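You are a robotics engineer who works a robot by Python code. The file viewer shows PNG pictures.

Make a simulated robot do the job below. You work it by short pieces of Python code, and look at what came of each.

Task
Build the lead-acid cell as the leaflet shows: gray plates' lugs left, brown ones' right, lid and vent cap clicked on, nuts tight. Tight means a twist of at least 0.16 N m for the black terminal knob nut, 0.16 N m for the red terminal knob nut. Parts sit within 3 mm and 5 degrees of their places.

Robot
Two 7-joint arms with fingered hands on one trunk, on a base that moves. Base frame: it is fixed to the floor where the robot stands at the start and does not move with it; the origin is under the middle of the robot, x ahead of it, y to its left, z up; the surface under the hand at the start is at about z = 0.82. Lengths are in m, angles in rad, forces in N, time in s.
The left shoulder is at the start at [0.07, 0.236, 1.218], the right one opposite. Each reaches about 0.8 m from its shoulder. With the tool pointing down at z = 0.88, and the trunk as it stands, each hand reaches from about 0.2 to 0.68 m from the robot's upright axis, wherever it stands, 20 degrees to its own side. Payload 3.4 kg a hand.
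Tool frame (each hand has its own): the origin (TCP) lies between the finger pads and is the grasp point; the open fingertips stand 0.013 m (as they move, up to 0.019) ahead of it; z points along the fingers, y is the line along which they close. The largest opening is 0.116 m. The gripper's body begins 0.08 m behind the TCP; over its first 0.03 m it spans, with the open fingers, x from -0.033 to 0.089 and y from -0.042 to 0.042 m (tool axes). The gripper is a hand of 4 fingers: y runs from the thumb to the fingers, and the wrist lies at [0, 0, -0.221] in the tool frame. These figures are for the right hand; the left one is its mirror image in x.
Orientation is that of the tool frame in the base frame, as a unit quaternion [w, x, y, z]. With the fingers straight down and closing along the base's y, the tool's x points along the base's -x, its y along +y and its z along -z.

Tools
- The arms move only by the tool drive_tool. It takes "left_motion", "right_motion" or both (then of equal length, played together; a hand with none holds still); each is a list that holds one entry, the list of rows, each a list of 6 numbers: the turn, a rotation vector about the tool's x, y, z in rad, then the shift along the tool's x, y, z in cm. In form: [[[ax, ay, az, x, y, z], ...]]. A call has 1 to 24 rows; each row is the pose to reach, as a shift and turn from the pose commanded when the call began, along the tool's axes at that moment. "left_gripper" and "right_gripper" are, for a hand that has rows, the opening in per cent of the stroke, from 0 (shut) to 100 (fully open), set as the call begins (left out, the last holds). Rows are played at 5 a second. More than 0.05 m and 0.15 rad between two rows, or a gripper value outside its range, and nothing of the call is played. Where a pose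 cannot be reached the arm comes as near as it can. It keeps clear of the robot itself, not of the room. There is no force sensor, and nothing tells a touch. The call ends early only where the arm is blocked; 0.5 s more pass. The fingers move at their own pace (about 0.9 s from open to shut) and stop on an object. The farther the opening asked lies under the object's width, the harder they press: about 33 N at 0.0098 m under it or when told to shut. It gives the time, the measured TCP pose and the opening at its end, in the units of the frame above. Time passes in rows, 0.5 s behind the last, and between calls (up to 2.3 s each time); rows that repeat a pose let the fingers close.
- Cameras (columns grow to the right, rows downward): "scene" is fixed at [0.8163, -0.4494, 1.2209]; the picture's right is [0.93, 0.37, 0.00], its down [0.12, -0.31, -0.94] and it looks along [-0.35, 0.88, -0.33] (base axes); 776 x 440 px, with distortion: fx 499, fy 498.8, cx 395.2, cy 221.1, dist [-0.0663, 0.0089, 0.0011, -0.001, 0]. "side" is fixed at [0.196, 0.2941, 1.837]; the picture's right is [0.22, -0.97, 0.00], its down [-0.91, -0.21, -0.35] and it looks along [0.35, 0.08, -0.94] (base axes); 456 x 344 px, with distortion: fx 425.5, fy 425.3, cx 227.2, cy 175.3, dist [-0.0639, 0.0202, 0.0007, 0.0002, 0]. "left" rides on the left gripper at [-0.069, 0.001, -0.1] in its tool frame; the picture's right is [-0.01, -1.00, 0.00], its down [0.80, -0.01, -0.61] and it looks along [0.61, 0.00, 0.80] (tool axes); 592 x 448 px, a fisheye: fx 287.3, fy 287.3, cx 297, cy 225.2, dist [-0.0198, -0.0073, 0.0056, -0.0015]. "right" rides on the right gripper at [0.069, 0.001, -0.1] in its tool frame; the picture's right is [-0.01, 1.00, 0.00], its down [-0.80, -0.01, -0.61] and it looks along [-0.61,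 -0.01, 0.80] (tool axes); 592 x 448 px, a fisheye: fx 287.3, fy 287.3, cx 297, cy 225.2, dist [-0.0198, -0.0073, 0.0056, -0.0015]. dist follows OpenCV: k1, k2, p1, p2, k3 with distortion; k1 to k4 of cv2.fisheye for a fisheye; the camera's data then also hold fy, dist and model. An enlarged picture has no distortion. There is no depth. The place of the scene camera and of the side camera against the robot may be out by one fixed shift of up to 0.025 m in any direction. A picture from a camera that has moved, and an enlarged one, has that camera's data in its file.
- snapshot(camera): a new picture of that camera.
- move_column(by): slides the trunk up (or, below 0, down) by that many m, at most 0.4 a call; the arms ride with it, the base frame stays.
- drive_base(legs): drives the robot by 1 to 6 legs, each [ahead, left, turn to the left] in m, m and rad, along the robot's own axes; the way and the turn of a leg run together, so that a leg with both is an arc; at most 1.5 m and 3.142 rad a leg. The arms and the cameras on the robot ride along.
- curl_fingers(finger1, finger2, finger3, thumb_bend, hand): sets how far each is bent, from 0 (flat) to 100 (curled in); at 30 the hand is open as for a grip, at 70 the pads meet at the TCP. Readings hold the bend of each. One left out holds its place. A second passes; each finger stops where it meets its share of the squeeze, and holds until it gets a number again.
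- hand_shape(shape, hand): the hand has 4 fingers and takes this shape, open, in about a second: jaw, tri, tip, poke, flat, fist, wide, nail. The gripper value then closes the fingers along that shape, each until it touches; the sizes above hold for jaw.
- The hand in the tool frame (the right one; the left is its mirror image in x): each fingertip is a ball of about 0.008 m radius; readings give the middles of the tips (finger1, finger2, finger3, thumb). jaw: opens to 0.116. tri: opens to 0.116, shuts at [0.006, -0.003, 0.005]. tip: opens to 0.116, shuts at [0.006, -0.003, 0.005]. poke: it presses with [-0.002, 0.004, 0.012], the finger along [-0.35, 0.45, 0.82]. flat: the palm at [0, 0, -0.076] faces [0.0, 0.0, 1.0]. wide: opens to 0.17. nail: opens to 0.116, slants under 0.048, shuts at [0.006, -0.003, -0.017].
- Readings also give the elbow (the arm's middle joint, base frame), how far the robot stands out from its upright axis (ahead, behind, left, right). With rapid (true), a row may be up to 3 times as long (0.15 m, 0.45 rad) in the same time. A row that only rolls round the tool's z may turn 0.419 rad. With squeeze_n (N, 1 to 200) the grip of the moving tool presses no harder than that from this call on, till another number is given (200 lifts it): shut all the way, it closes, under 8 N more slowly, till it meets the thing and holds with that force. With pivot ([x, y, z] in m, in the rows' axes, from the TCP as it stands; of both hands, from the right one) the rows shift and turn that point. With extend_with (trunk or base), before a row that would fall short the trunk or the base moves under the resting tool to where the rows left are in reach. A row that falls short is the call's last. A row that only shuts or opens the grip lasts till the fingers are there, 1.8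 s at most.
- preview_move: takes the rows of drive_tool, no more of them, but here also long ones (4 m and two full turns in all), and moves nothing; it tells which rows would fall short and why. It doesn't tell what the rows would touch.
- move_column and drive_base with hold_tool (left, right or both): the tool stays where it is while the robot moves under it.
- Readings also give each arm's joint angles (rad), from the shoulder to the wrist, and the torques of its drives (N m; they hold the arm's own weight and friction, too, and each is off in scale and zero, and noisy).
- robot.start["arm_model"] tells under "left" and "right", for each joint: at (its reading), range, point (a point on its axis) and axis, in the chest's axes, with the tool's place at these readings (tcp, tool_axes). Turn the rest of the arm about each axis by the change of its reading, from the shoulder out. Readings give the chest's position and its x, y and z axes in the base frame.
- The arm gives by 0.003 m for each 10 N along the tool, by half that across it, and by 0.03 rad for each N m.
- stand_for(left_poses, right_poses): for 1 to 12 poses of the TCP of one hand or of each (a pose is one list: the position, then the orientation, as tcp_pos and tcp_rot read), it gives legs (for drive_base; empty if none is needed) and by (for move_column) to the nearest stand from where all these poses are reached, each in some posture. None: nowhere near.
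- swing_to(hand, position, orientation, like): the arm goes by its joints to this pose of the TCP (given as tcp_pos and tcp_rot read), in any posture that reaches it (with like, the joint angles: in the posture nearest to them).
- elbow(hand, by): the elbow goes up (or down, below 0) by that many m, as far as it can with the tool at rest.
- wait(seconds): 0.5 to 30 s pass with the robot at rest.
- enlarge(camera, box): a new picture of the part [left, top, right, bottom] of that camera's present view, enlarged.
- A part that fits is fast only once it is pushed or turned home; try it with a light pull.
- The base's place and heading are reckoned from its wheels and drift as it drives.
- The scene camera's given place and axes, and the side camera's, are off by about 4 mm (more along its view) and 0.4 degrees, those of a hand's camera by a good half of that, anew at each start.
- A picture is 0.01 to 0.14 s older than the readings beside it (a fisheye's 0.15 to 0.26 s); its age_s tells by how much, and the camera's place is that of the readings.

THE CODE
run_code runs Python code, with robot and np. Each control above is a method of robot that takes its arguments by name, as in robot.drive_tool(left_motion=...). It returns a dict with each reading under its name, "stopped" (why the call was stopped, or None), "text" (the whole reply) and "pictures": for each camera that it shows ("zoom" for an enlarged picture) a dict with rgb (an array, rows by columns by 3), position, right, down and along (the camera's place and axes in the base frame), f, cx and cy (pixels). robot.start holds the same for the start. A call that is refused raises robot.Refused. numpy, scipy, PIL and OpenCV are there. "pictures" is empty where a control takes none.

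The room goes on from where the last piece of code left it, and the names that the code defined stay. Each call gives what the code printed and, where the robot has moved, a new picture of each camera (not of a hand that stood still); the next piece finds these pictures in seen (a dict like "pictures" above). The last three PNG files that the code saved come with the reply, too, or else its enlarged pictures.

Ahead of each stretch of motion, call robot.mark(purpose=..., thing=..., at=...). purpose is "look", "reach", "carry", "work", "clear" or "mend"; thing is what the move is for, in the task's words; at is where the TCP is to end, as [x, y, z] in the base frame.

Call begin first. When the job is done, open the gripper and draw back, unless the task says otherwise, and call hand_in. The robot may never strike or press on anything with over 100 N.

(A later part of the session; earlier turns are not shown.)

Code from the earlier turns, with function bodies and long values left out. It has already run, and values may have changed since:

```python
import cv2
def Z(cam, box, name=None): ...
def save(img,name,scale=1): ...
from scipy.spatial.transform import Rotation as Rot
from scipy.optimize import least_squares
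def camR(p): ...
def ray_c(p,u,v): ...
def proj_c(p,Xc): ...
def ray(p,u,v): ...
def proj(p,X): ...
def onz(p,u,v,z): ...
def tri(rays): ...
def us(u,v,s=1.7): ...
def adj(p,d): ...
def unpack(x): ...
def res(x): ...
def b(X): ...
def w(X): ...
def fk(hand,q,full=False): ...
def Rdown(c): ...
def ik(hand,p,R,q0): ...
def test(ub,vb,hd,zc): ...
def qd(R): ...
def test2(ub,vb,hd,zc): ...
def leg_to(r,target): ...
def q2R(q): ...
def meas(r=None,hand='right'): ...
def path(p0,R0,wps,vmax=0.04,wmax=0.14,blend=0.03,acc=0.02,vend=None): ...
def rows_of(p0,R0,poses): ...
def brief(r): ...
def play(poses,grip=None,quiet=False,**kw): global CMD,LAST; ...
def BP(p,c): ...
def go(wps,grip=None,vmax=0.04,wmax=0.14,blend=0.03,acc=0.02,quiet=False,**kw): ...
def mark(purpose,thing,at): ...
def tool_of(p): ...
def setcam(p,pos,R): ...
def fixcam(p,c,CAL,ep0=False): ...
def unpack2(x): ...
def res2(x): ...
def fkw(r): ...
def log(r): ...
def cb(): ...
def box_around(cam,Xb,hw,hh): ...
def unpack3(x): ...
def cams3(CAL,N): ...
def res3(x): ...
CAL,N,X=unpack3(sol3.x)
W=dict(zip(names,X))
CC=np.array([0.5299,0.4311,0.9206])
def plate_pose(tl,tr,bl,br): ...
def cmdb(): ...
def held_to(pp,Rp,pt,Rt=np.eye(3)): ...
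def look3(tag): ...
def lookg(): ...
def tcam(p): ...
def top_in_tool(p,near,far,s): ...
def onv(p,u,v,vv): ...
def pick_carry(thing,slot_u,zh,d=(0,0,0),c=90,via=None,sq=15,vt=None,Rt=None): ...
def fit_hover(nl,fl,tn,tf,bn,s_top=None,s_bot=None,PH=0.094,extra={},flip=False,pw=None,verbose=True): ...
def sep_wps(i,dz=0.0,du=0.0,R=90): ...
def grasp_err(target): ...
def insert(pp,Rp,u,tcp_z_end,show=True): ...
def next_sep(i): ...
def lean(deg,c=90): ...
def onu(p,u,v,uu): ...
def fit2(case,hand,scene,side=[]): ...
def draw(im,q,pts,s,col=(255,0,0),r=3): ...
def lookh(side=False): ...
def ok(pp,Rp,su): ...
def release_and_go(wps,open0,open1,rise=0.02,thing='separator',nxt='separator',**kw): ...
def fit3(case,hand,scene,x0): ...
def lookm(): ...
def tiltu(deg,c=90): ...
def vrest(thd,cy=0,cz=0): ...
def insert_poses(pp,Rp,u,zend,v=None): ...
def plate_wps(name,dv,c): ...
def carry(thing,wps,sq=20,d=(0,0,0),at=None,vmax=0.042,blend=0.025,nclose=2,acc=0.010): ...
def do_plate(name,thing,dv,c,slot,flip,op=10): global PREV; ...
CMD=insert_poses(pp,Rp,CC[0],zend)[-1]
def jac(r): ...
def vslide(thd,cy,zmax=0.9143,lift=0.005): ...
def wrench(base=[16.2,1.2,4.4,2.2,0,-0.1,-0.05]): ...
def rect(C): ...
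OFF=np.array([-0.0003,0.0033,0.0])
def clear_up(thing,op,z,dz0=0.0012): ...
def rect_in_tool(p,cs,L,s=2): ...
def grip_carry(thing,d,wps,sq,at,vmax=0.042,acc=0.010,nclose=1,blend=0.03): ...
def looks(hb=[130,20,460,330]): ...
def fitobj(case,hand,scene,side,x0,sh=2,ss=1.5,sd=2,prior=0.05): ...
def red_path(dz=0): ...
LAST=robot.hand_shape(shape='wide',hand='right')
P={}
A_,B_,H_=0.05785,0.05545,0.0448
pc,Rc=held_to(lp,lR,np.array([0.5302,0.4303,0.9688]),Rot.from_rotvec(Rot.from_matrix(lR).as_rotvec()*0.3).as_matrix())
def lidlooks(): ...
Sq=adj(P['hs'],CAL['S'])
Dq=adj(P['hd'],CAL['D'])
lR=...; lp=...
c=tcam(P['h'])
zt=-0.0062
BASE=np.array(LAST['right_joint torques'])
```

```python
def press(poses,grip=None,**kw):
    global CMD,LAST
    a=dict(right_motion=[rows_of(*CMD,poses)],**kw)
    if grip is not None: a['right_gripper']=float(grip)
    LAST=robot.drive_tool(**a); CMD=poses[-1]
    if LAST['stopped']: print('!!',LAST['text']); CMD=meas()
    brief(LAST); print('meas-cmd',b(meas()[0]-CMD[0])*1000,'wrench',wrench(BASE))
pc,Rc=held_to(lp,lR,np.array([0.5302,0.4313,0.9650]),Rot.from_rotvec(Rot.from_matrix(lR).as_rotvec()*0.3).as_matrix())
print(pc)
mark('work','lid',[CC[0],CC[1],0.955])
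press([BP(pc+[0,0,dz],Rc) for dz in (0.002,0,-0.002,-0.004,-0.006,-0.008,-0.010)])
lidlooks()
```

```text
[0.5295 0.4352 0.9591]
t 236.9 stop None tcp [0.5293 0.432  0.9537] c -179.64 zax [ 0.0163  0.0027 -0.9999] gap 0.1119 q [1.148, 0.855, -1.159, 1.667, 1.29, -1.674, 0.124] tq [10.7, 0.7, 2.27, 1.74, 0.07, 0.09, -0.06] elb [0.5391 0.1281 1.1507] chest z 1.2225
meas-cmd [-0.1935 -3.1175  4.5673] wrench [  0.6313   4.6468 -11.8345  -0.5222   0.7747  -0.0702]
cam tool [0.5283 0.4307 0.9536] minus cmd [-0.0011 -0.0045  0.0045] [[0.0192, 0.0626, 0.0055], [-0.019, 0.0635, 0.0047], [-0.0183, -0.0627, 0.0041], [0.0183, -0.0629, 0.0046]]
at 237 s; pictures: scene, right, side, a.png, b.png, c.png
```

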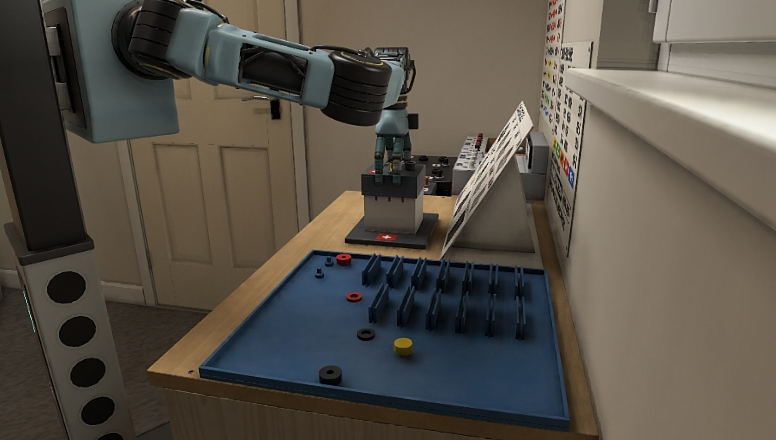

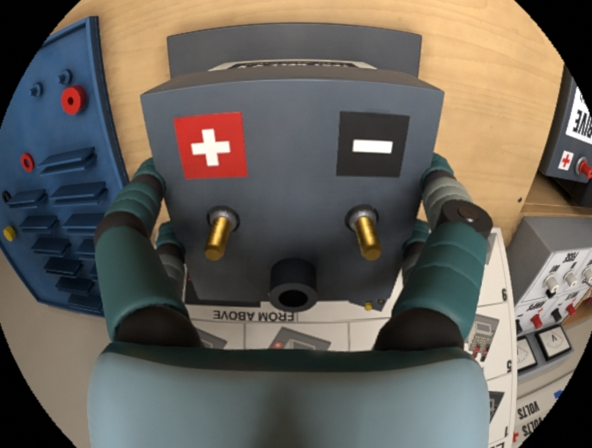

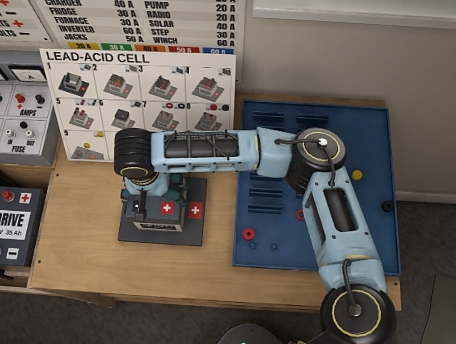

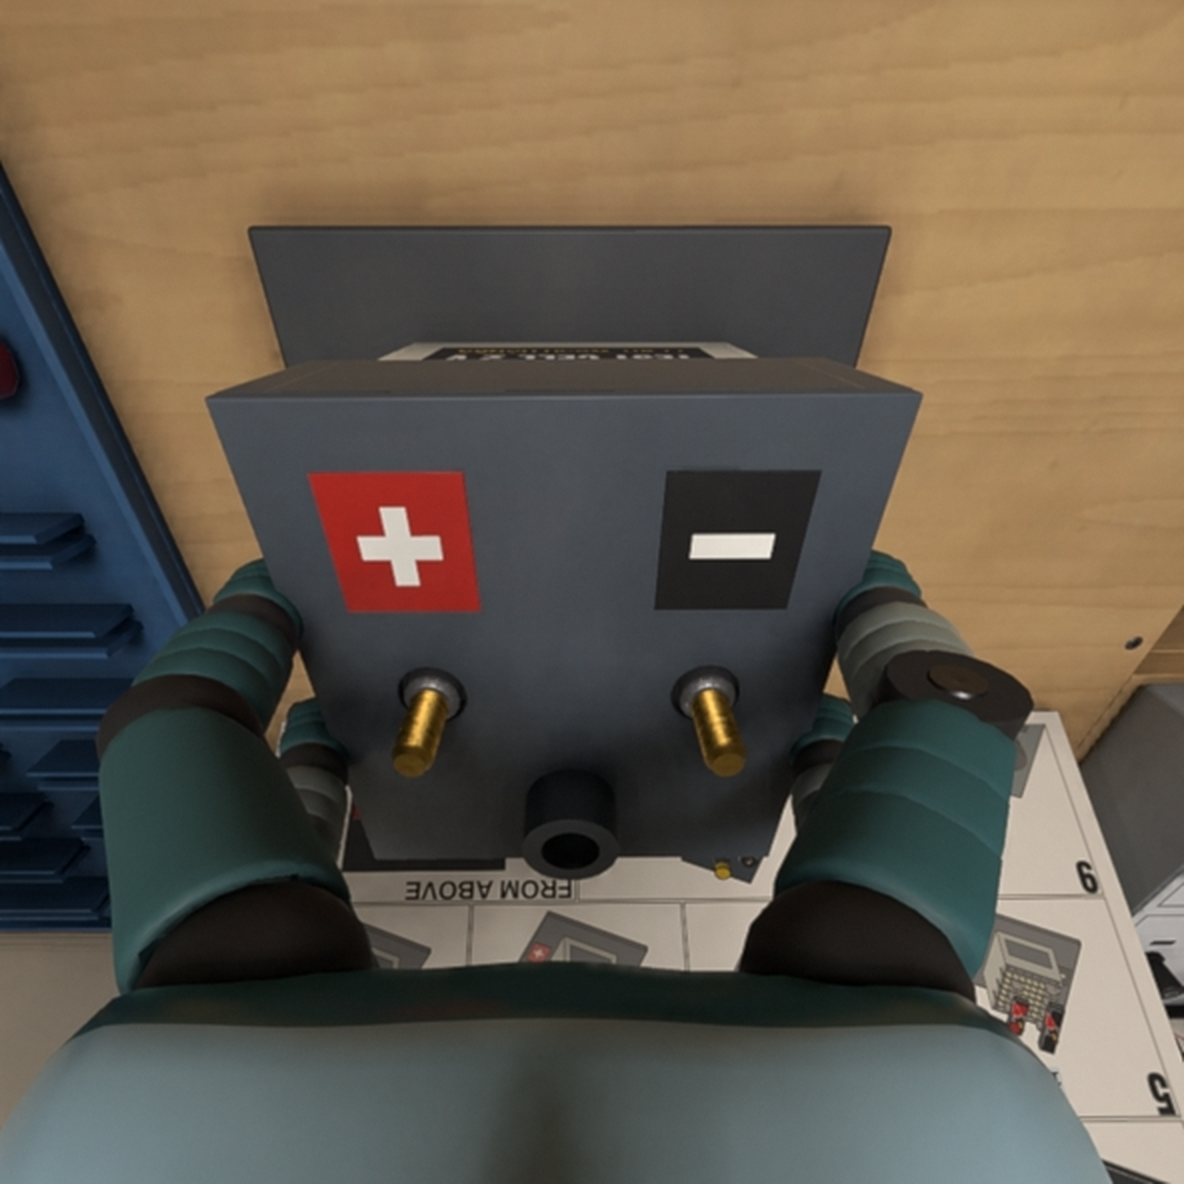

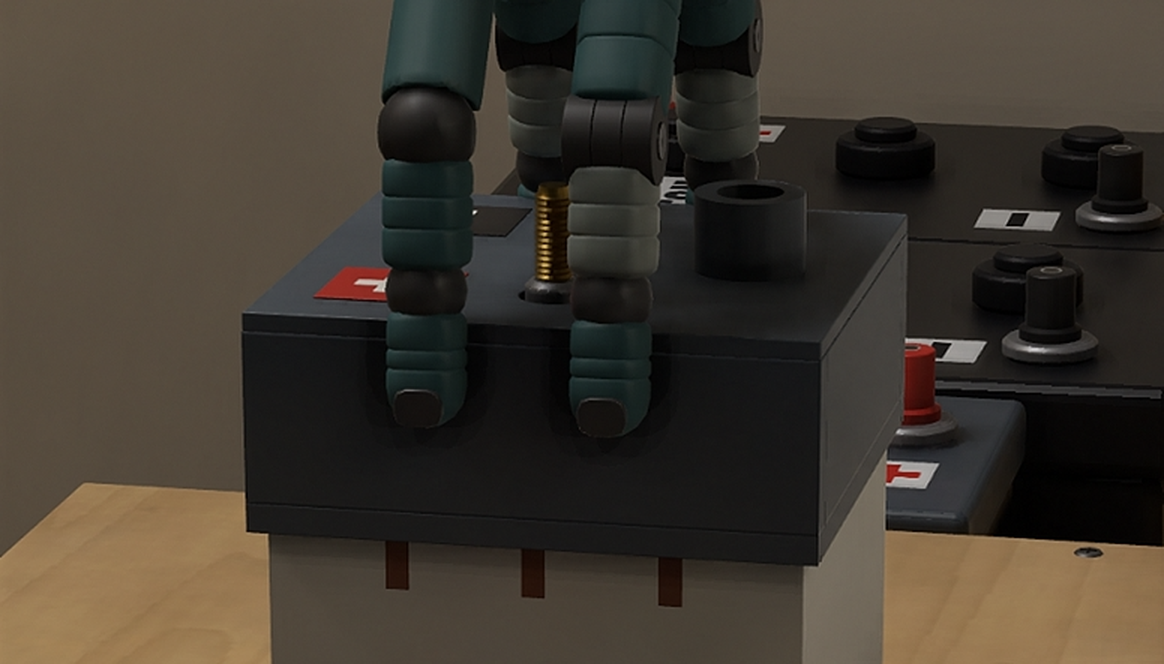

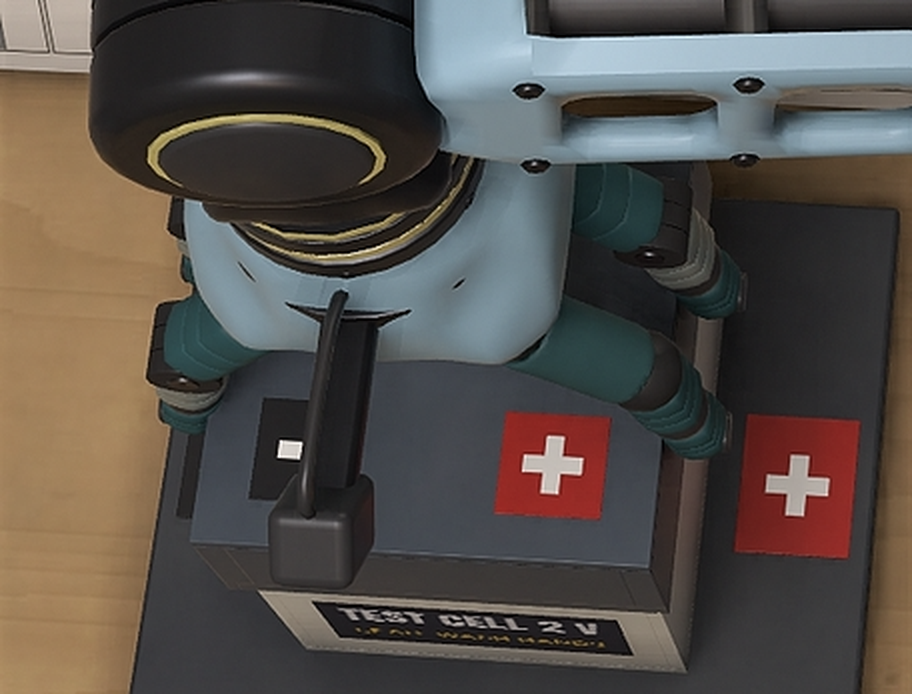

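```python
P['seat']=P['hs']
p,R=cmdb()
mark('work','lid',[CC[0],CC[1],0.954])
press([BP(p+[0,0,dz],R) for dz in (-0.0025,-0.005)])
s1=Z('scene',box_around('scene',CC+[0,0,0.025],44,32))
press([BP(p+[0,0,dz],R) for dz in (-0.001,0.003,0.0055,0.0072)])
s2=Z('scene',box_around('scene',CC+[0,0,0.025],44,32))
save(np.hstack([s['rgb'][150:420,130:330] for s in (P['seat'],s1,s2)]),'a.png',2.2)
save(np.hstack([s['rgb'][120:420,470:640] for s in (P['seat'],s1,s2)]),'b.png',2.2)
```

```text
t 237.6 stop None tcp [0.5281 0.4313 0.9538] c -179.64 zax [ 0.0164  0.0047 -0.9999] gap 0.1116 q [1.145, 0.853, -1.161, 1.662, 1.285, -1.67, 0.12] tq [4.61, 0.37, 0.28, 1.28, 0.35, 0.56, -0.13] elb [0.5379 0.1277 1.1503] chest z 1.2225
meas-cmd [-1.327  -3.8423  9.6673] wrench [ -0.6431   1.1771 -24.1306   1.1249   1.3921  -0.1179]
t 238.6 stop None tcp [0.5286 0.4314 0.9546] c -179.63 zax [ 0.0141  0.0009 -0.9999] gap 0.1115 q [1.147, 0.857, -1.155, 1.67, 1.292, -1.677, 0.126] tq [19.73, 2.52, 5.64, 2.62, -0.66, 0.11, -0.05] elb [0.5364 0.1267 1.1514] chest z 1.2216
meas-cmd [-0.8997 -3.7103 -1.7327] wrench [ 2.9463  3.984   5.1314 -0.9308 -0.3216  0.128 ]
at 239 s; pictures: scene, side, a.png, b.png
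```

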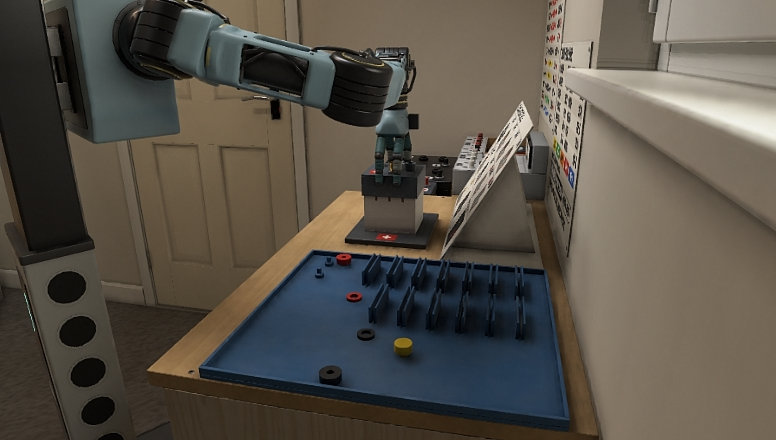

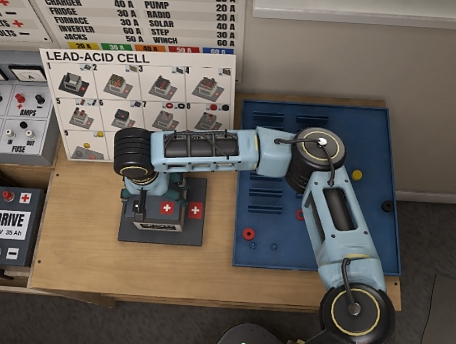

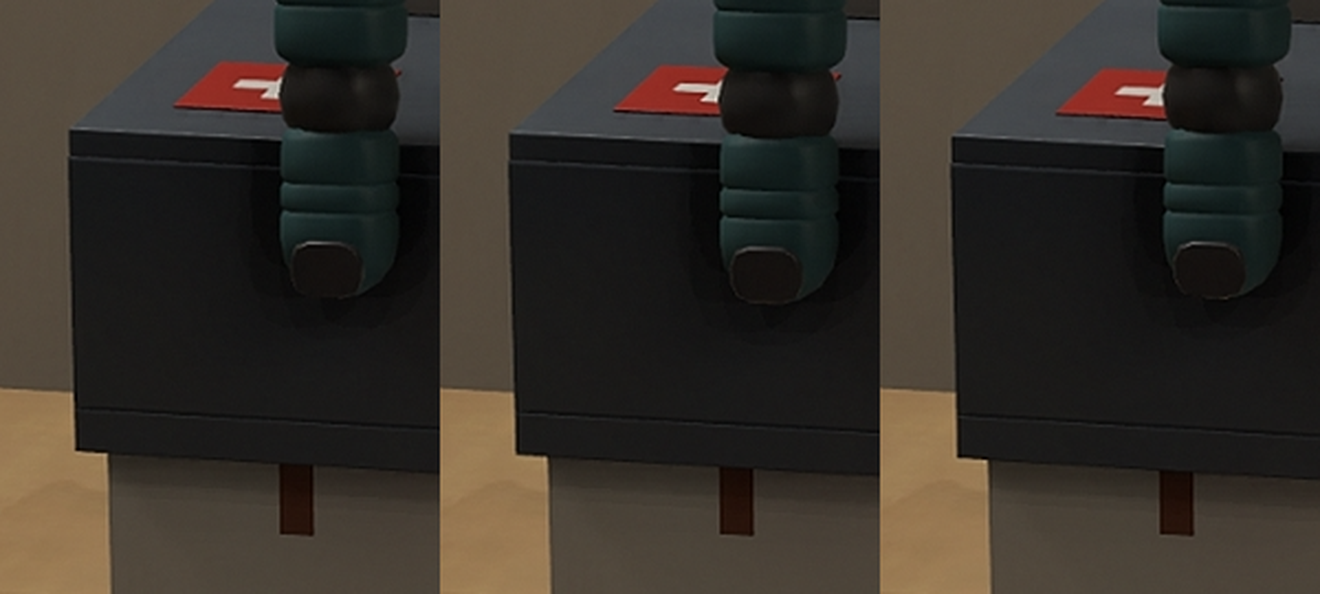

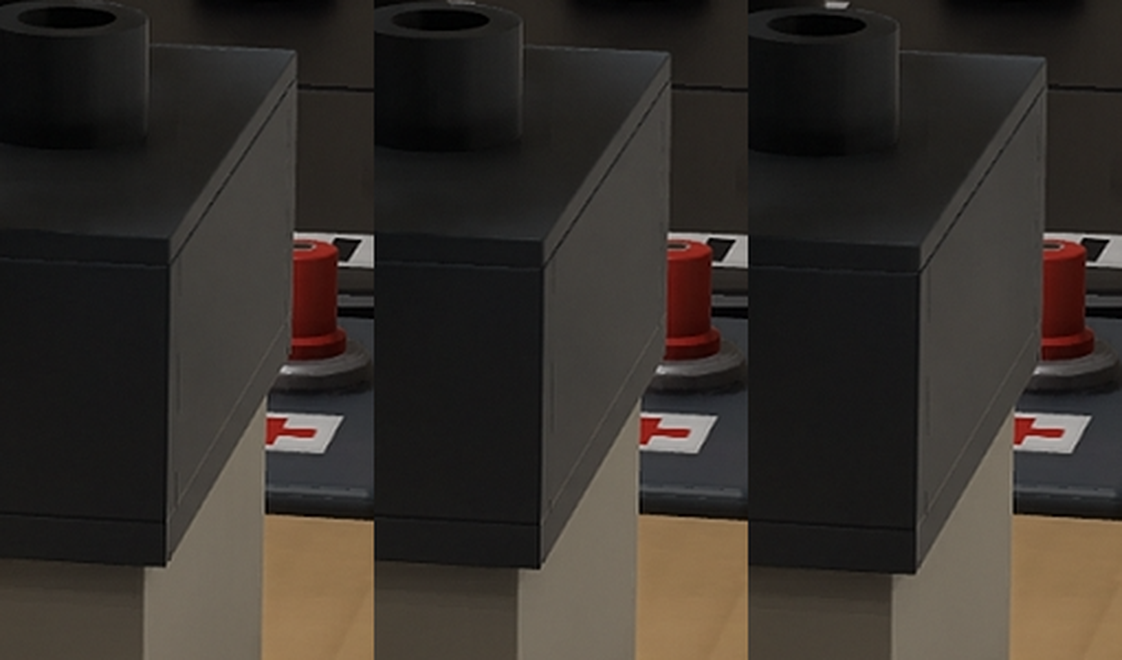

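```python
p,R=cmdb()
mark('clear','lid',[p[0],p[1]-0.03,1.02])
first=BP([p[0],p[1],0.9545],R)
play([first]+path(*first,[BP([p[0],p[1],1.005],R),BP([p[0]+0.003,p[1]-0.04,1.03],170)],vmax=0.025,acc=0.012,blend=0.015),grip=76)
mark('reach','black washer',[0.583,-0.002,0.84])
LAST=robot.hand_shape(shape='nail',hand='right')
print(LAST['right_fingertips'],LAST['right_bend'],LAST['right_finger_gap'])
P['hs']=Z('scene',box_around('scene',CC+[0,-0.02,0.08],70,62)); save(P['hs']['rgb'],'b.png',1.5)
P['hd']=Z('side',box_around('side',CC+[0,0,0.02],46,40)); save(P['hd']['rgb'],'c.png',2)
```

```text
t 240.5 stop None tcp [0.5305 0.3929 1.0291] c 169.92 zax [ 0.002  -0.0003 -1.    ] gap 0.1274 q [1.218, 0.988, -1.056, 1.819, 1.431, -1.824, 0.33] tq [15.59, 1.88, 4.33, 1.89, 0.17, -0.21, -0.06] elb [0.5494 0.0958 1.1802] chest z 1.2261
[[0.0188, 0.0671, 0.0042], [-0.0196, 0.0662, 0.0035], [-0.0193, -0.0649, 0.0041], [0.0178, -0.0662, 0.0038]] [29.0, 30.0, 30.0, 31.0] 0.1143
at 241 s; pictures: scene, right, side, b.png, c.png
```

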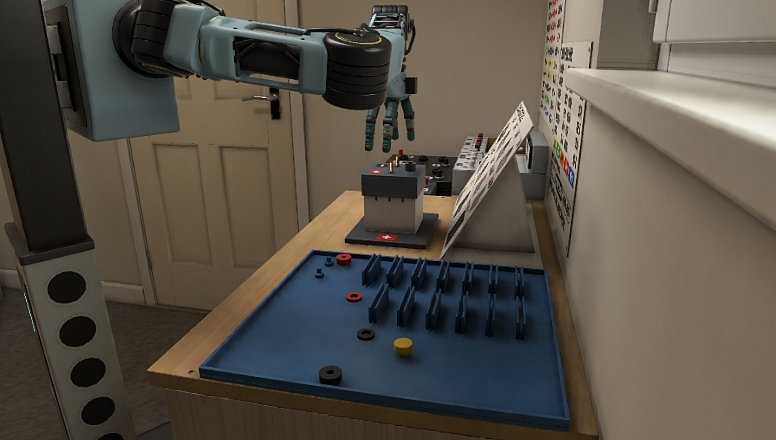

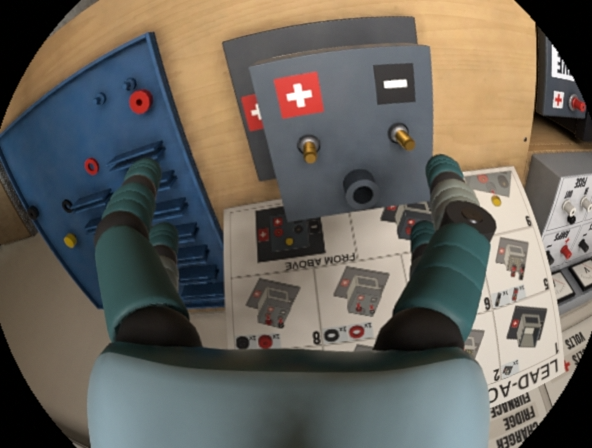

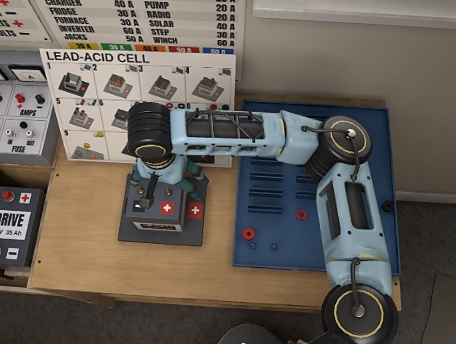

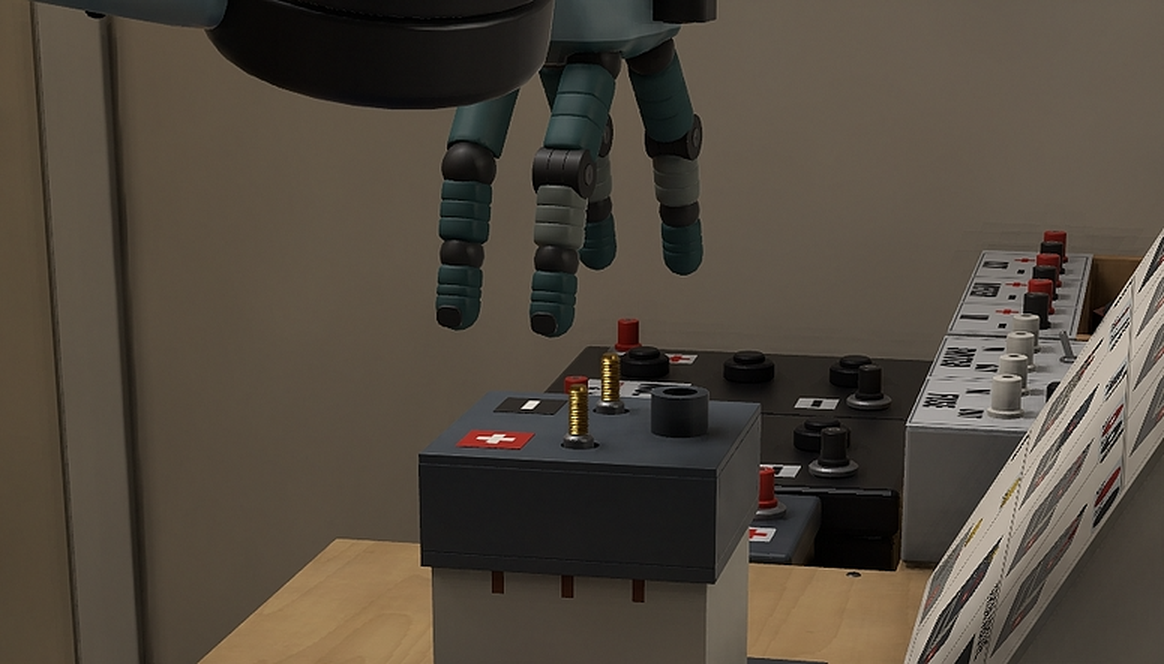

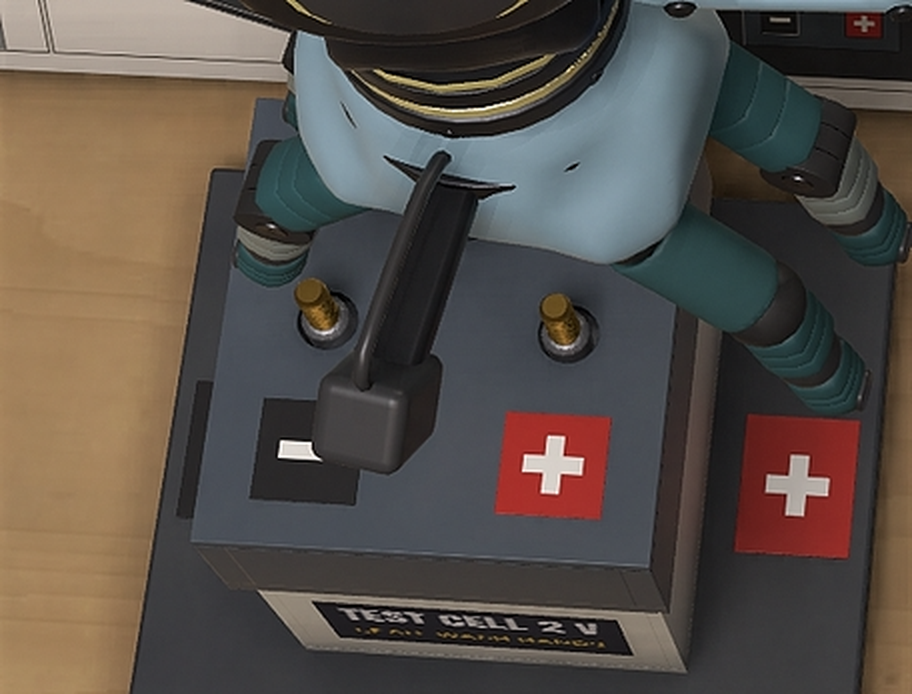

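```python
P['h']=Z('right',[240,35,450,235]); save(P['h']['rgb'],'a.png',2)
P['hs']=Z('scene',box_around('scene',CC+[0,0,0.04],36,22)); save(P['hs']['rgb'],'b.png',1.7)
P['hd']=Z('side',box_around('side',CC+[-0.02,0,0.04],32,24)); save(P['hd']['rgb'],'c.png',2.4)
```

```text
at 241 s; pictures: a.png, b.png, c.png
```

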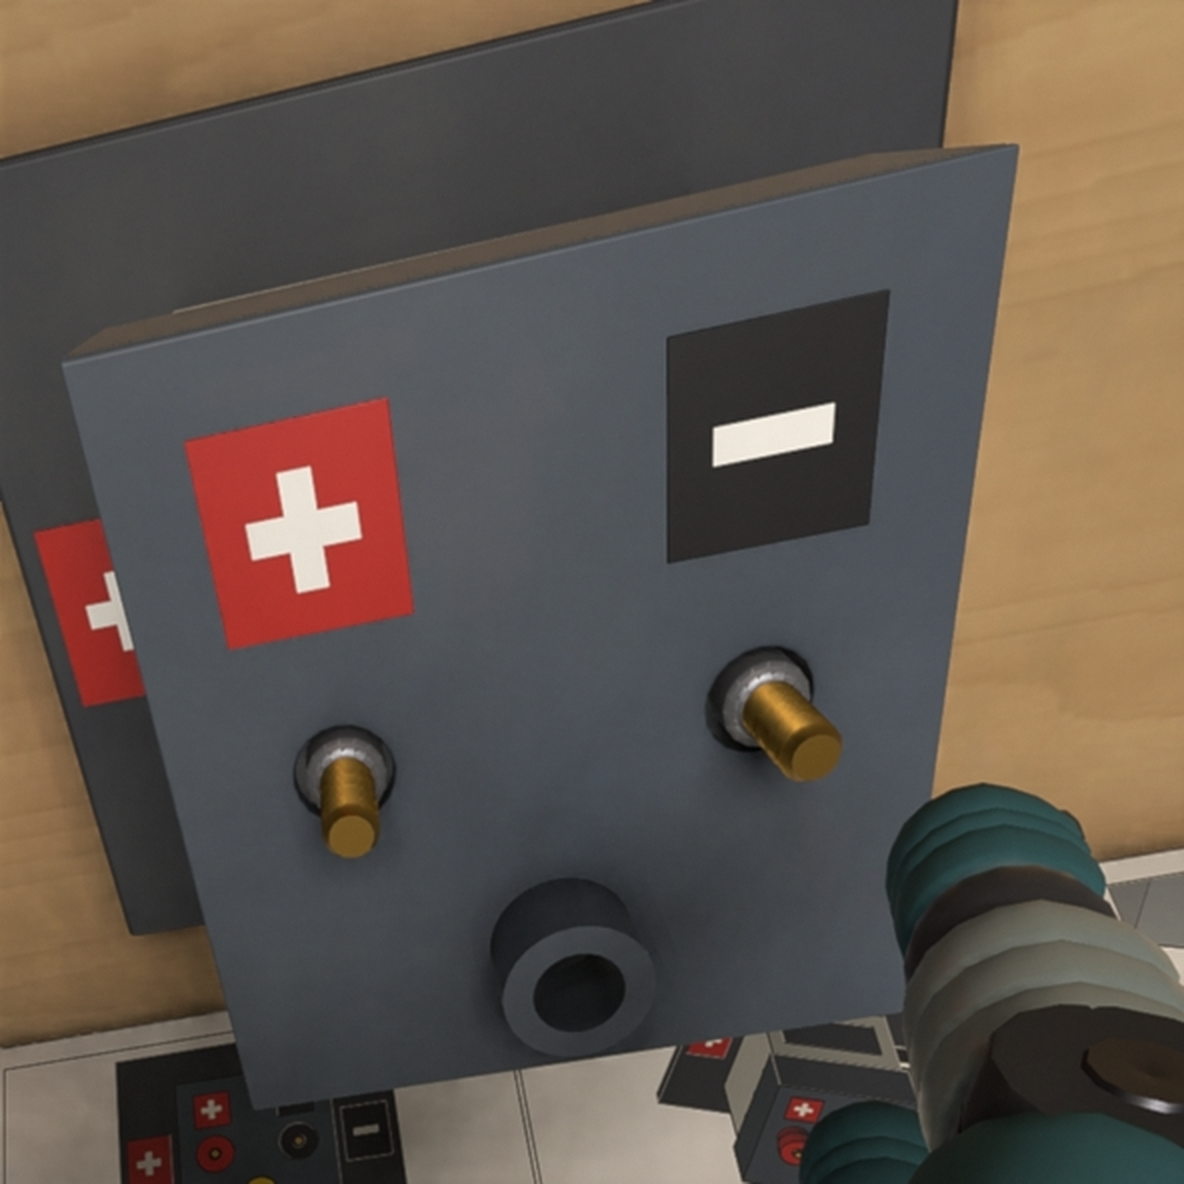

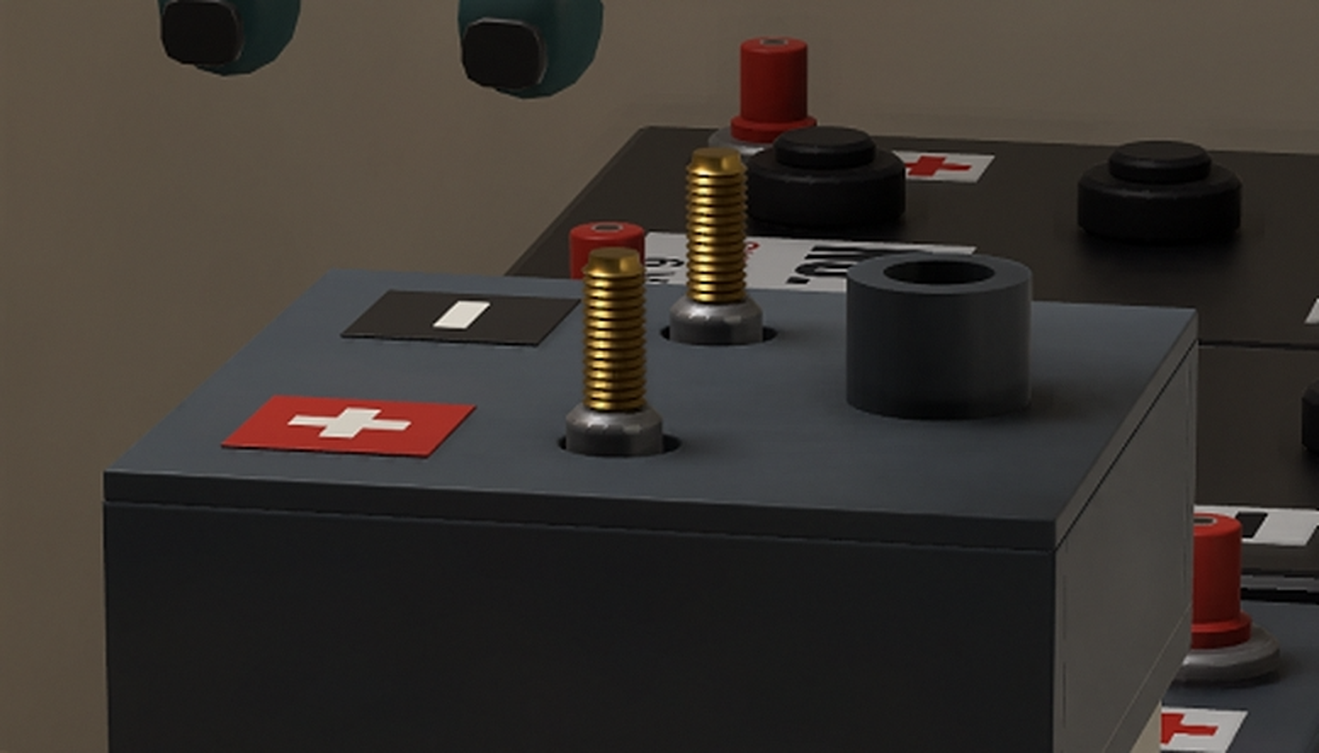

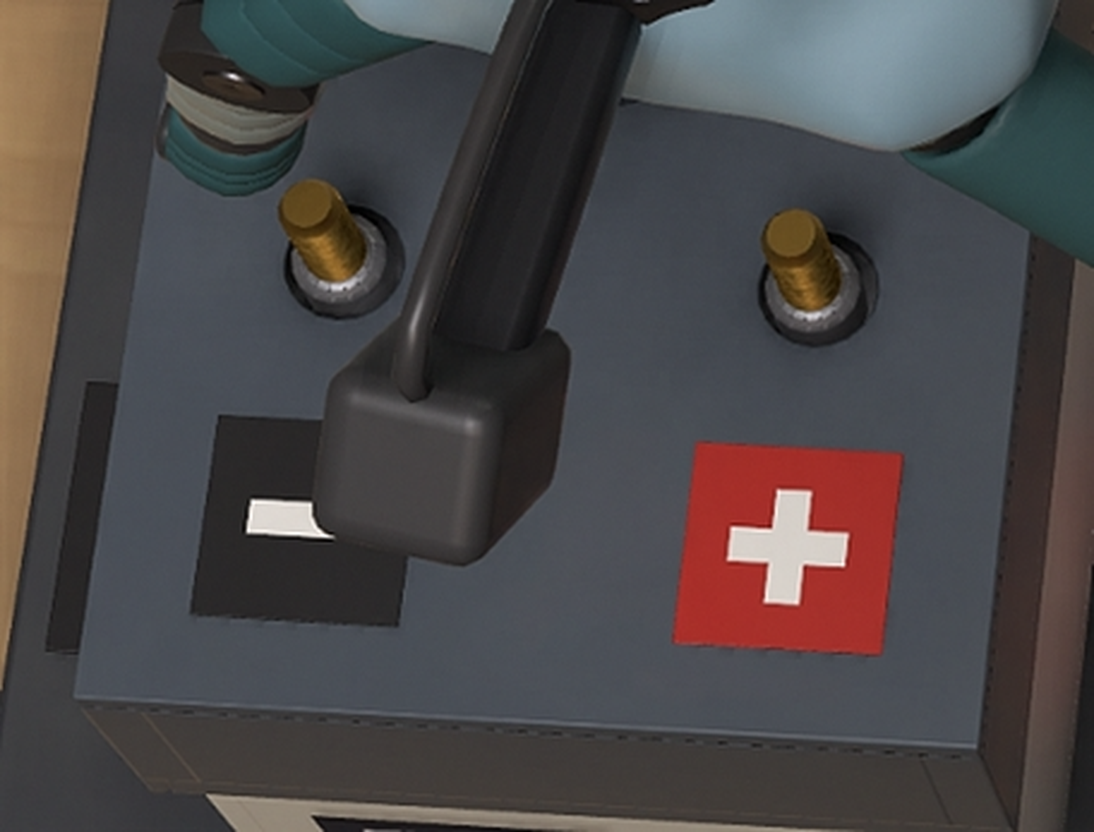

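```python
H0=fixcam(P['h'],'R',CAL); Sq=adj(P['hs'],CAL['S']); Dq=adj(P['hd'],CAL['D'])
obs={'lFR':((64,363),(104,471),(978,748)),'lFL':((1018,145),(327,268),(75,698)),'lBR':((253,1109),(1056,520),None),'lBL':(None,(1197,308),None),
 'postR':((351,835),(613,255),(793,233)),'postB':((816,757),(715,155),(306,205)),'boss':((579,990),(939,271),None),
 'holeR':((345,775),(620,443),(819,287)),'holeB':((760,698),(718,335),(344,261)),'lplus':((303,530),(349,422),(787,547)),'lminus':((773,434),(461,315),None)}
names=list(obs)
def f(x):
    H=adj(H0,x[:6]); r=list(x[:3]/0.001)+list(x[3:6]/0.002)
    for i,n in enumerate(names):
        X=x[6+3*i:9+3*i]
        for cam,uv,s,wt in zip((H,Sq,Dq),obs[n],(2,1.7,2.4),(1,1,1)):
            if uv: r+=list((proj(cam,X)[0]-us(*uv,s))*s*0.6*wt)
        if n=='lBL': r.append((X[2]-0.9588)/0.0003)
    return np.array(r)
s=least_squares(f,np.r_[np.zeros(6),np.tile(w([0.53,0.43,0.96]),len(names))],x_scale=0.001)
print(s.x[:6],np.abs(s.fun).max())
for i,n in enumerate(names): W[n]=s.x[6+3*i:9+3*i]; print(n,b(W[n]))
H=adj(H0,s.x[:6]); zb=b(W['boss'])[2]
print('boss outer',np.linalg.norm(onz(H,*us(501,995,2),zb)-onz(H,*us(656,982,2),zb)),'inner',np.linalg.norm(onz(H,*us(533,995,2),zb)-onz(H,*us(626,985,2),zb)))
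print('mm/px scene at red post', np.linalg.norm(W['postR']-Sq['position'])/Sq['f']/1.7*1000)
zs=[Z('scene',box_around('scene',b(W[n])-[0,0,0.004],16,12)) for n in ('bwash','rwash','bnut','rnut','cap')]
P['parts']=zs
ims=[]
for n,z in zip(('bwash','rwash','bnut','rnut','cap'),zs):
    im=z['rgb'].copy(); u,v=proj(adj(z,CAL['S']),W[n])[0]; cv2.drawMarker(im,(int(round(u)),int(round(v))),(0,255,0),cv2.MARKER_CROSS,12,1); ims.append(im[:,120:-120])
    print(n,im.shape,u,v,'mm/px',np.linalg.norm(W[n]-z['position'])/z['f']*1000)
ims.append(ims[0]*0)
save(np.vstack([np.hstack(ims[:3]),np.hstack(ims[3:])]),'a.png',1)
```

```text
[ 0.0012  0.0008 -0.0003  0.0005 -0.001  -0.0006] 1.2365829118441667
lFR [0.4727 0.375  0.9595]
lFL [0.4718 0.4864 0.96  ]
lBR [0.5887 0.3752 0.9597]
lBL [0.5871 0.4926 0.9588]
postR [0.5297 0.4011 0.983 ]
postB [0.5297 0.4611 0.983 ]
boss [0.564  0.4313 0.976 ]
holeR [0.5305 0.401  0.9598]
holeB [0.5301 0.4611 0.9596]
lplus [0.4964 0.4009 0.9606]
lminus [0.4961 0.4609 0.9605]
boss outer 0.023297032383523562 inner 0.01397784048199227
mm/px scene at red post 0.12167757478552797
bwash (443, 776, 3) 399.6986615125204 189.44783883470404 mm/px 0.0964678973113732
rwash (443, 776, 3) 387.40817892375696 189.81723248521484 mm/px 0.10923868615997757
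bnut (443, 776, 3) 395.75495058971626 189.50112983666713 mm/px 0.08457663495027759
rnut (443, 776, 3) 398.94956973946285 201.6679761453961 mm/px 0.12501194059053655
cap (443, 776, 3) 389.0406003503757 183.94409190905708 mm/px 0.09008624600634374
at 241 s; pictures: a.png
```

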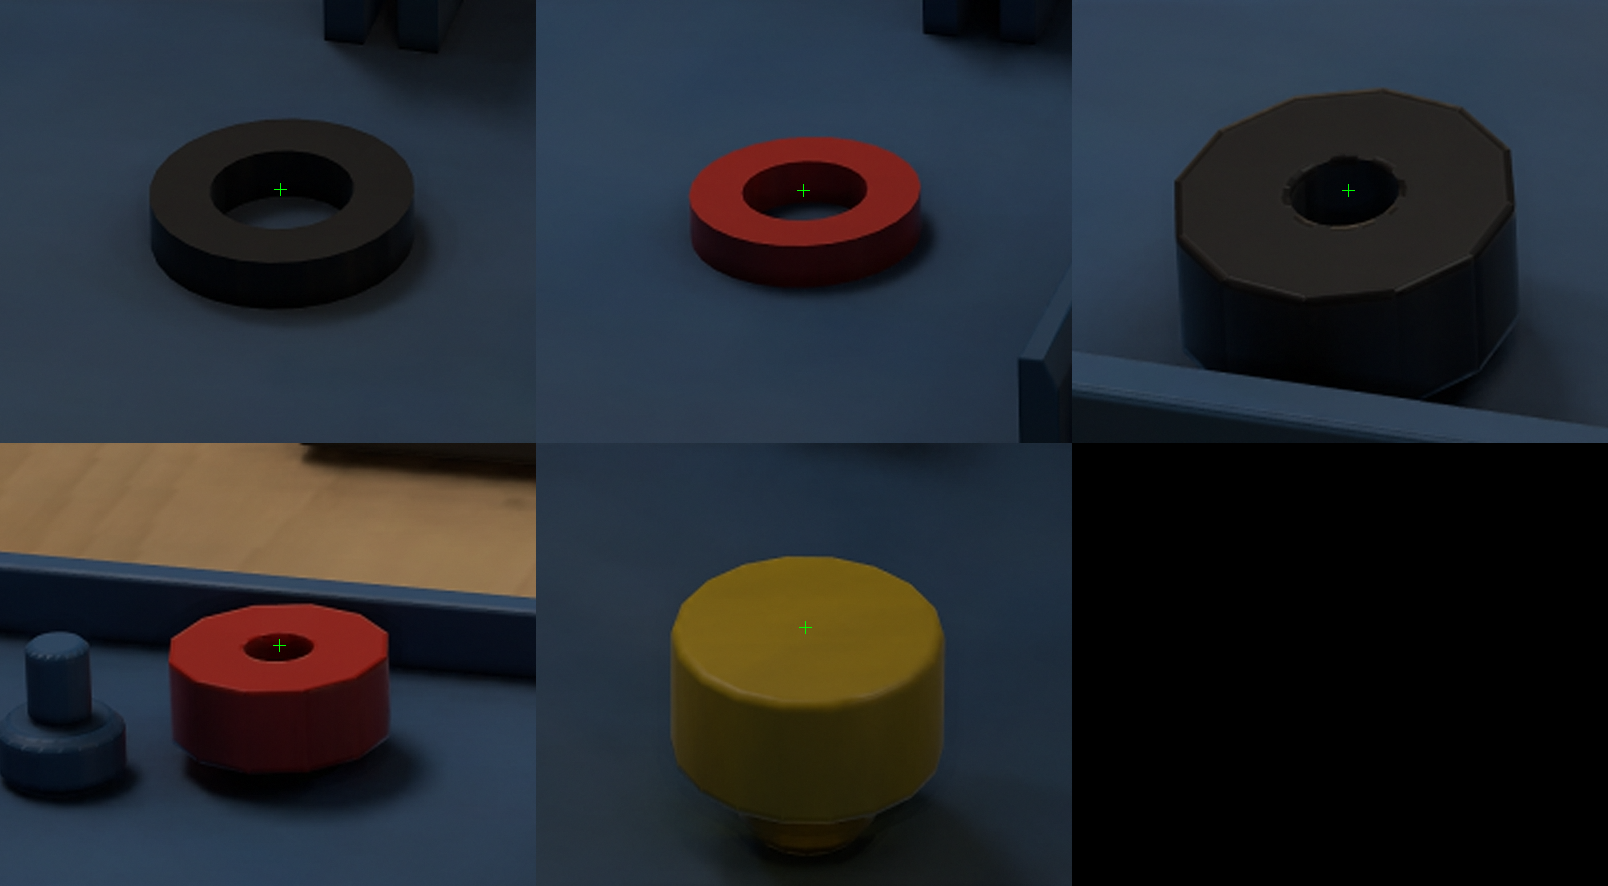

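```python
W.pop('lBL')
def tcp_for(X,c,pt):  # TCP that puts tool point pt at bench point X
    R=Rdown(c) if np.isscalar(c) else c
    return np.array(X)-R@np.array(pt)
bw=b(W['bwash']); g=tcp_for([bw[0],bw[1],0.868],90,[0.006,-0.003,0])+OFF; print(g)
mark('reach','black washer',[g[0],g[1],0.83])
wps=[([0.575,0.16,0.985],125),(g+[0,0.01,0.045],92),(g,90)]
ps=path(*CMD,[BP(*x) for x in wps],vmax=0.04,wmax=0.145,acc=0.012,blend=0.03)
r=robot.preview_move(right_motion=[rows_of(*CMD,ps)]); print(len(ps),r['text'].split('\n')[0]); assert 'every row' in r['text']
play(ps,grip=31)
print(LAST['right_fingertips'],LAST['right_bend'],LAST['right_finger_gap'])
def traylooks(X,hw=60,hh=45,dz=0.02):
    P['h']=Z('right',[170,70,420,320]); save(P['h']['rgb'],'a.png',2)
    P['hs']=Z('scene',box_around('scene',np.array(X)+[0,0,dz],hw,hh)); save(P['hs']['rgb'],'b.png',1.5)
    print('cam tool',b(tool_of(P['h'])[0]),'minus cmd',b(tool_of(P['h'])[0]-CMD[0]))
traylooks(bw,90,70,0.04)
```

```text
[ 0.5856 -0.0049  0.868 ]
15 every row is in reach
t 245.4 stop None tcp [ 0.5848 -0.0067  0.8691] c 90.02 zax [-0.0028  0.0002 -1.    ] gap 0.0353 q [0.932, 2.178, -1.712, 2.059, 1.602, -0.815, 0.803] tq [-1.02, 5.46, 2.9, 0.15, -0.04, -0.12, -0.02] elb [ 0.4103 -0.1463  1.2998] chest z 1.2228
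[[0.0174, 0.025, -0.0165], [-0.0194, 0.025, -0.0168], [-0.0189, -0.0257, -0.016], [0.0179, -0.0249, -0.017]] [61.0, 61.0, 61.0, 48.0] 0.0353
cam tool [ 0.5865 -0.0068  0.8687] minus cmd [ 0.0009 -0.0019  0.0007]
at 245 s; pictures: scene, right, side, a.png, b.png
```

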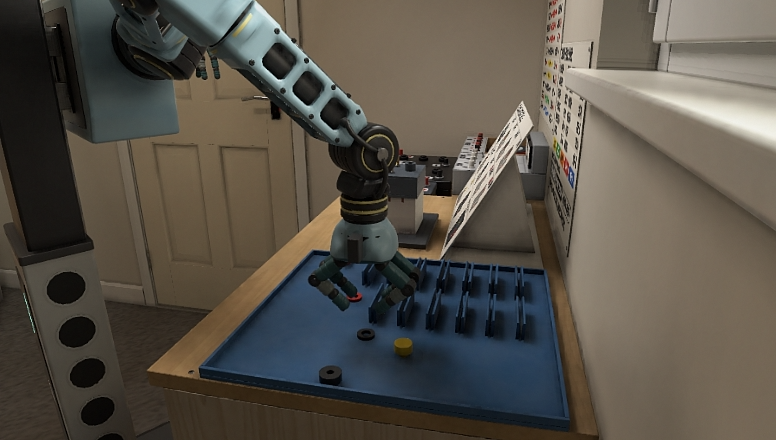

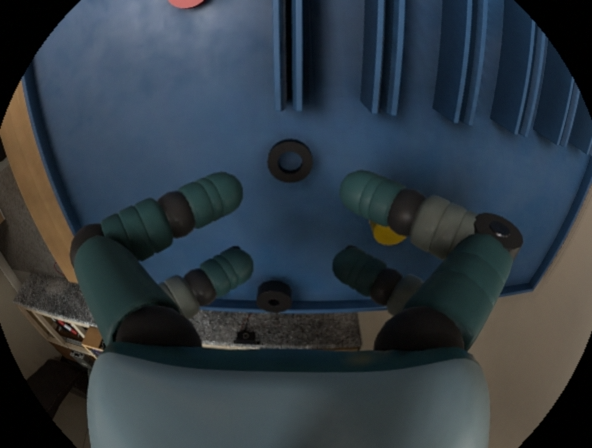

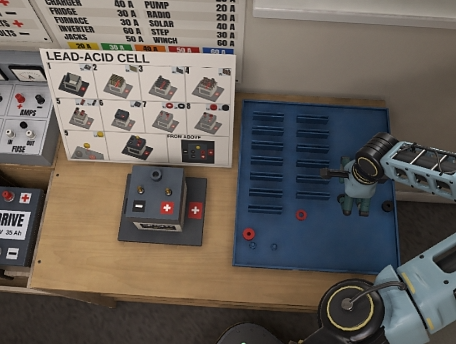

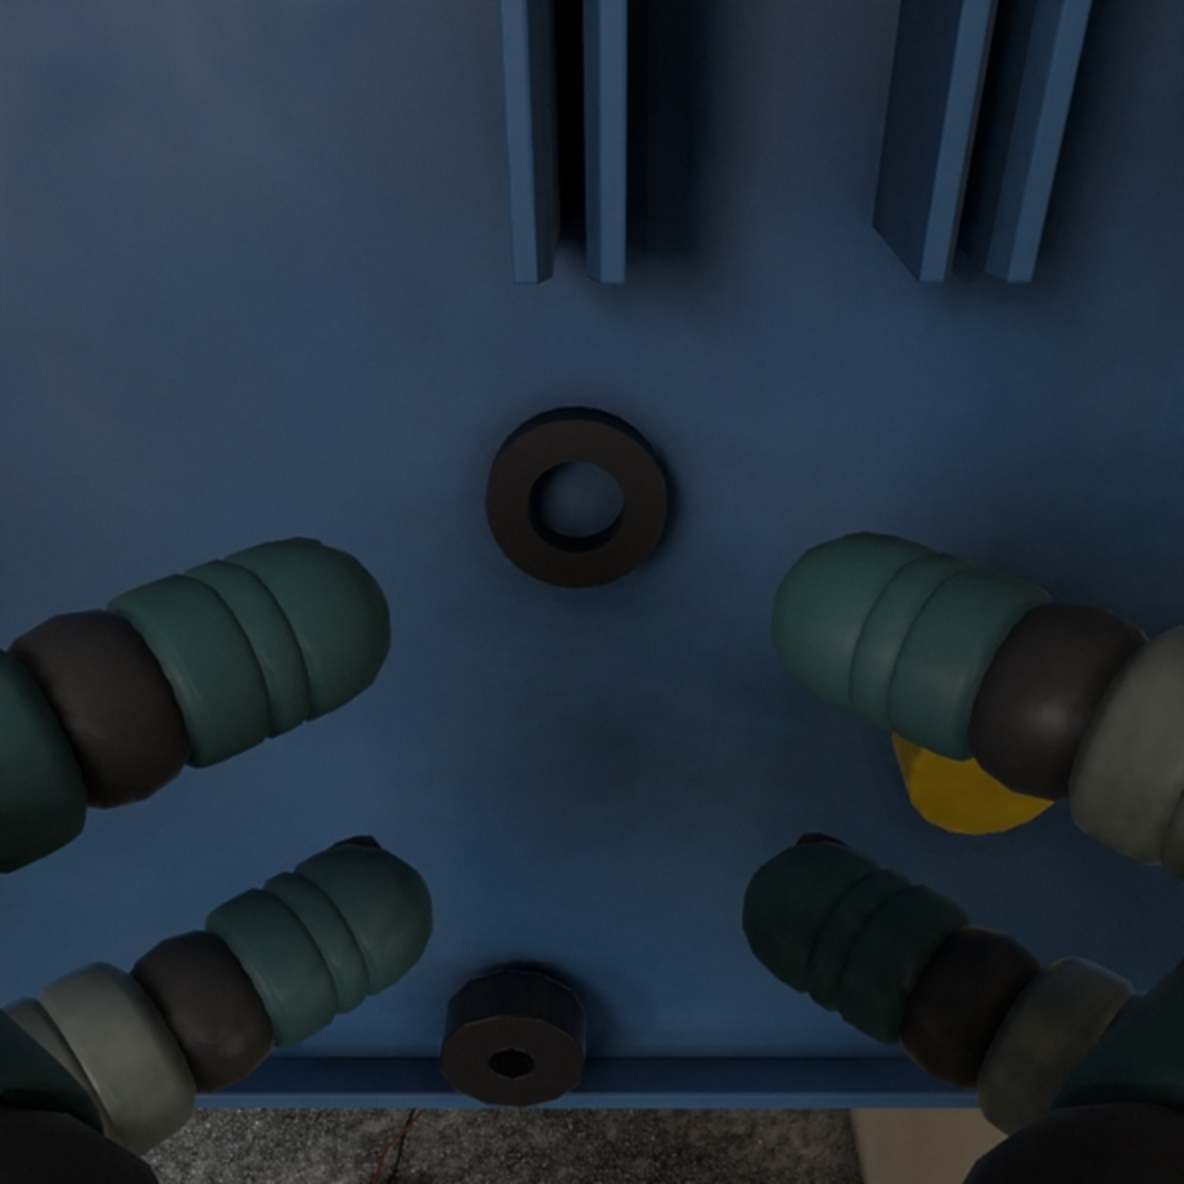

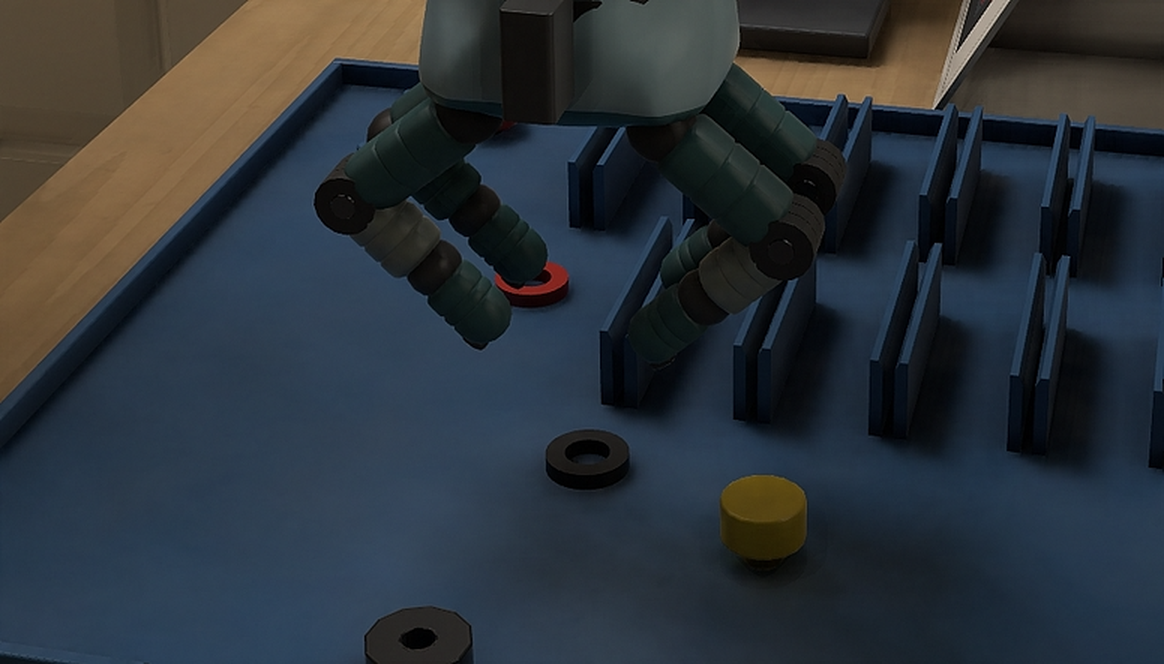

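```python
p_,R_=meas(); tips=[p_+R_@np.array(t) for t in LAST['right_fingertips']]
zz=Z('scene',box_around('scene',b(np.mean(tips,0)),36,22)); Sq=adj(zz,CAL['S'])
im=zz['rgb'].copy()
for t in tips:
    u,v=proj(Sq,t)[0]; rr=0.008*Sq['f']/np.linalg.norm(t-Sq['position']); cv2.circle(im,(int(u),int(v)),int(rr),(0,255,0),1)
save(np.clip(im*1.6,0,255).astype(np.uint8),'a.png',1.7)
H0=fixcam(P['h'],'R',CAL)
print('washer by hand cam',b(onz(H0,*us(577,503,2),0.8312)),b(W['bwash']))
print('rack ends',b(onz(H0,*us(525,283,2),0.852)),b(onz(H0,*us(1018,281,2),0.852)))
print('bnut',b(onz(H0,*us(511,1062,2),0.8413)),b(W['bnut']))
```

```text
washer by hand cam [ 0.5844 -0.0012  0.8312] [ 0.5829 -0.0022  0.8309]
rack ends [0.5802 0.0329 0.852 ] [0.6313 0.0328 0.852 ]
bnut [ 0.5699 -0.1099  0.8413] [ 0.5691 -0.1108  0.8413]
at 245 s; pictures: a.png
```

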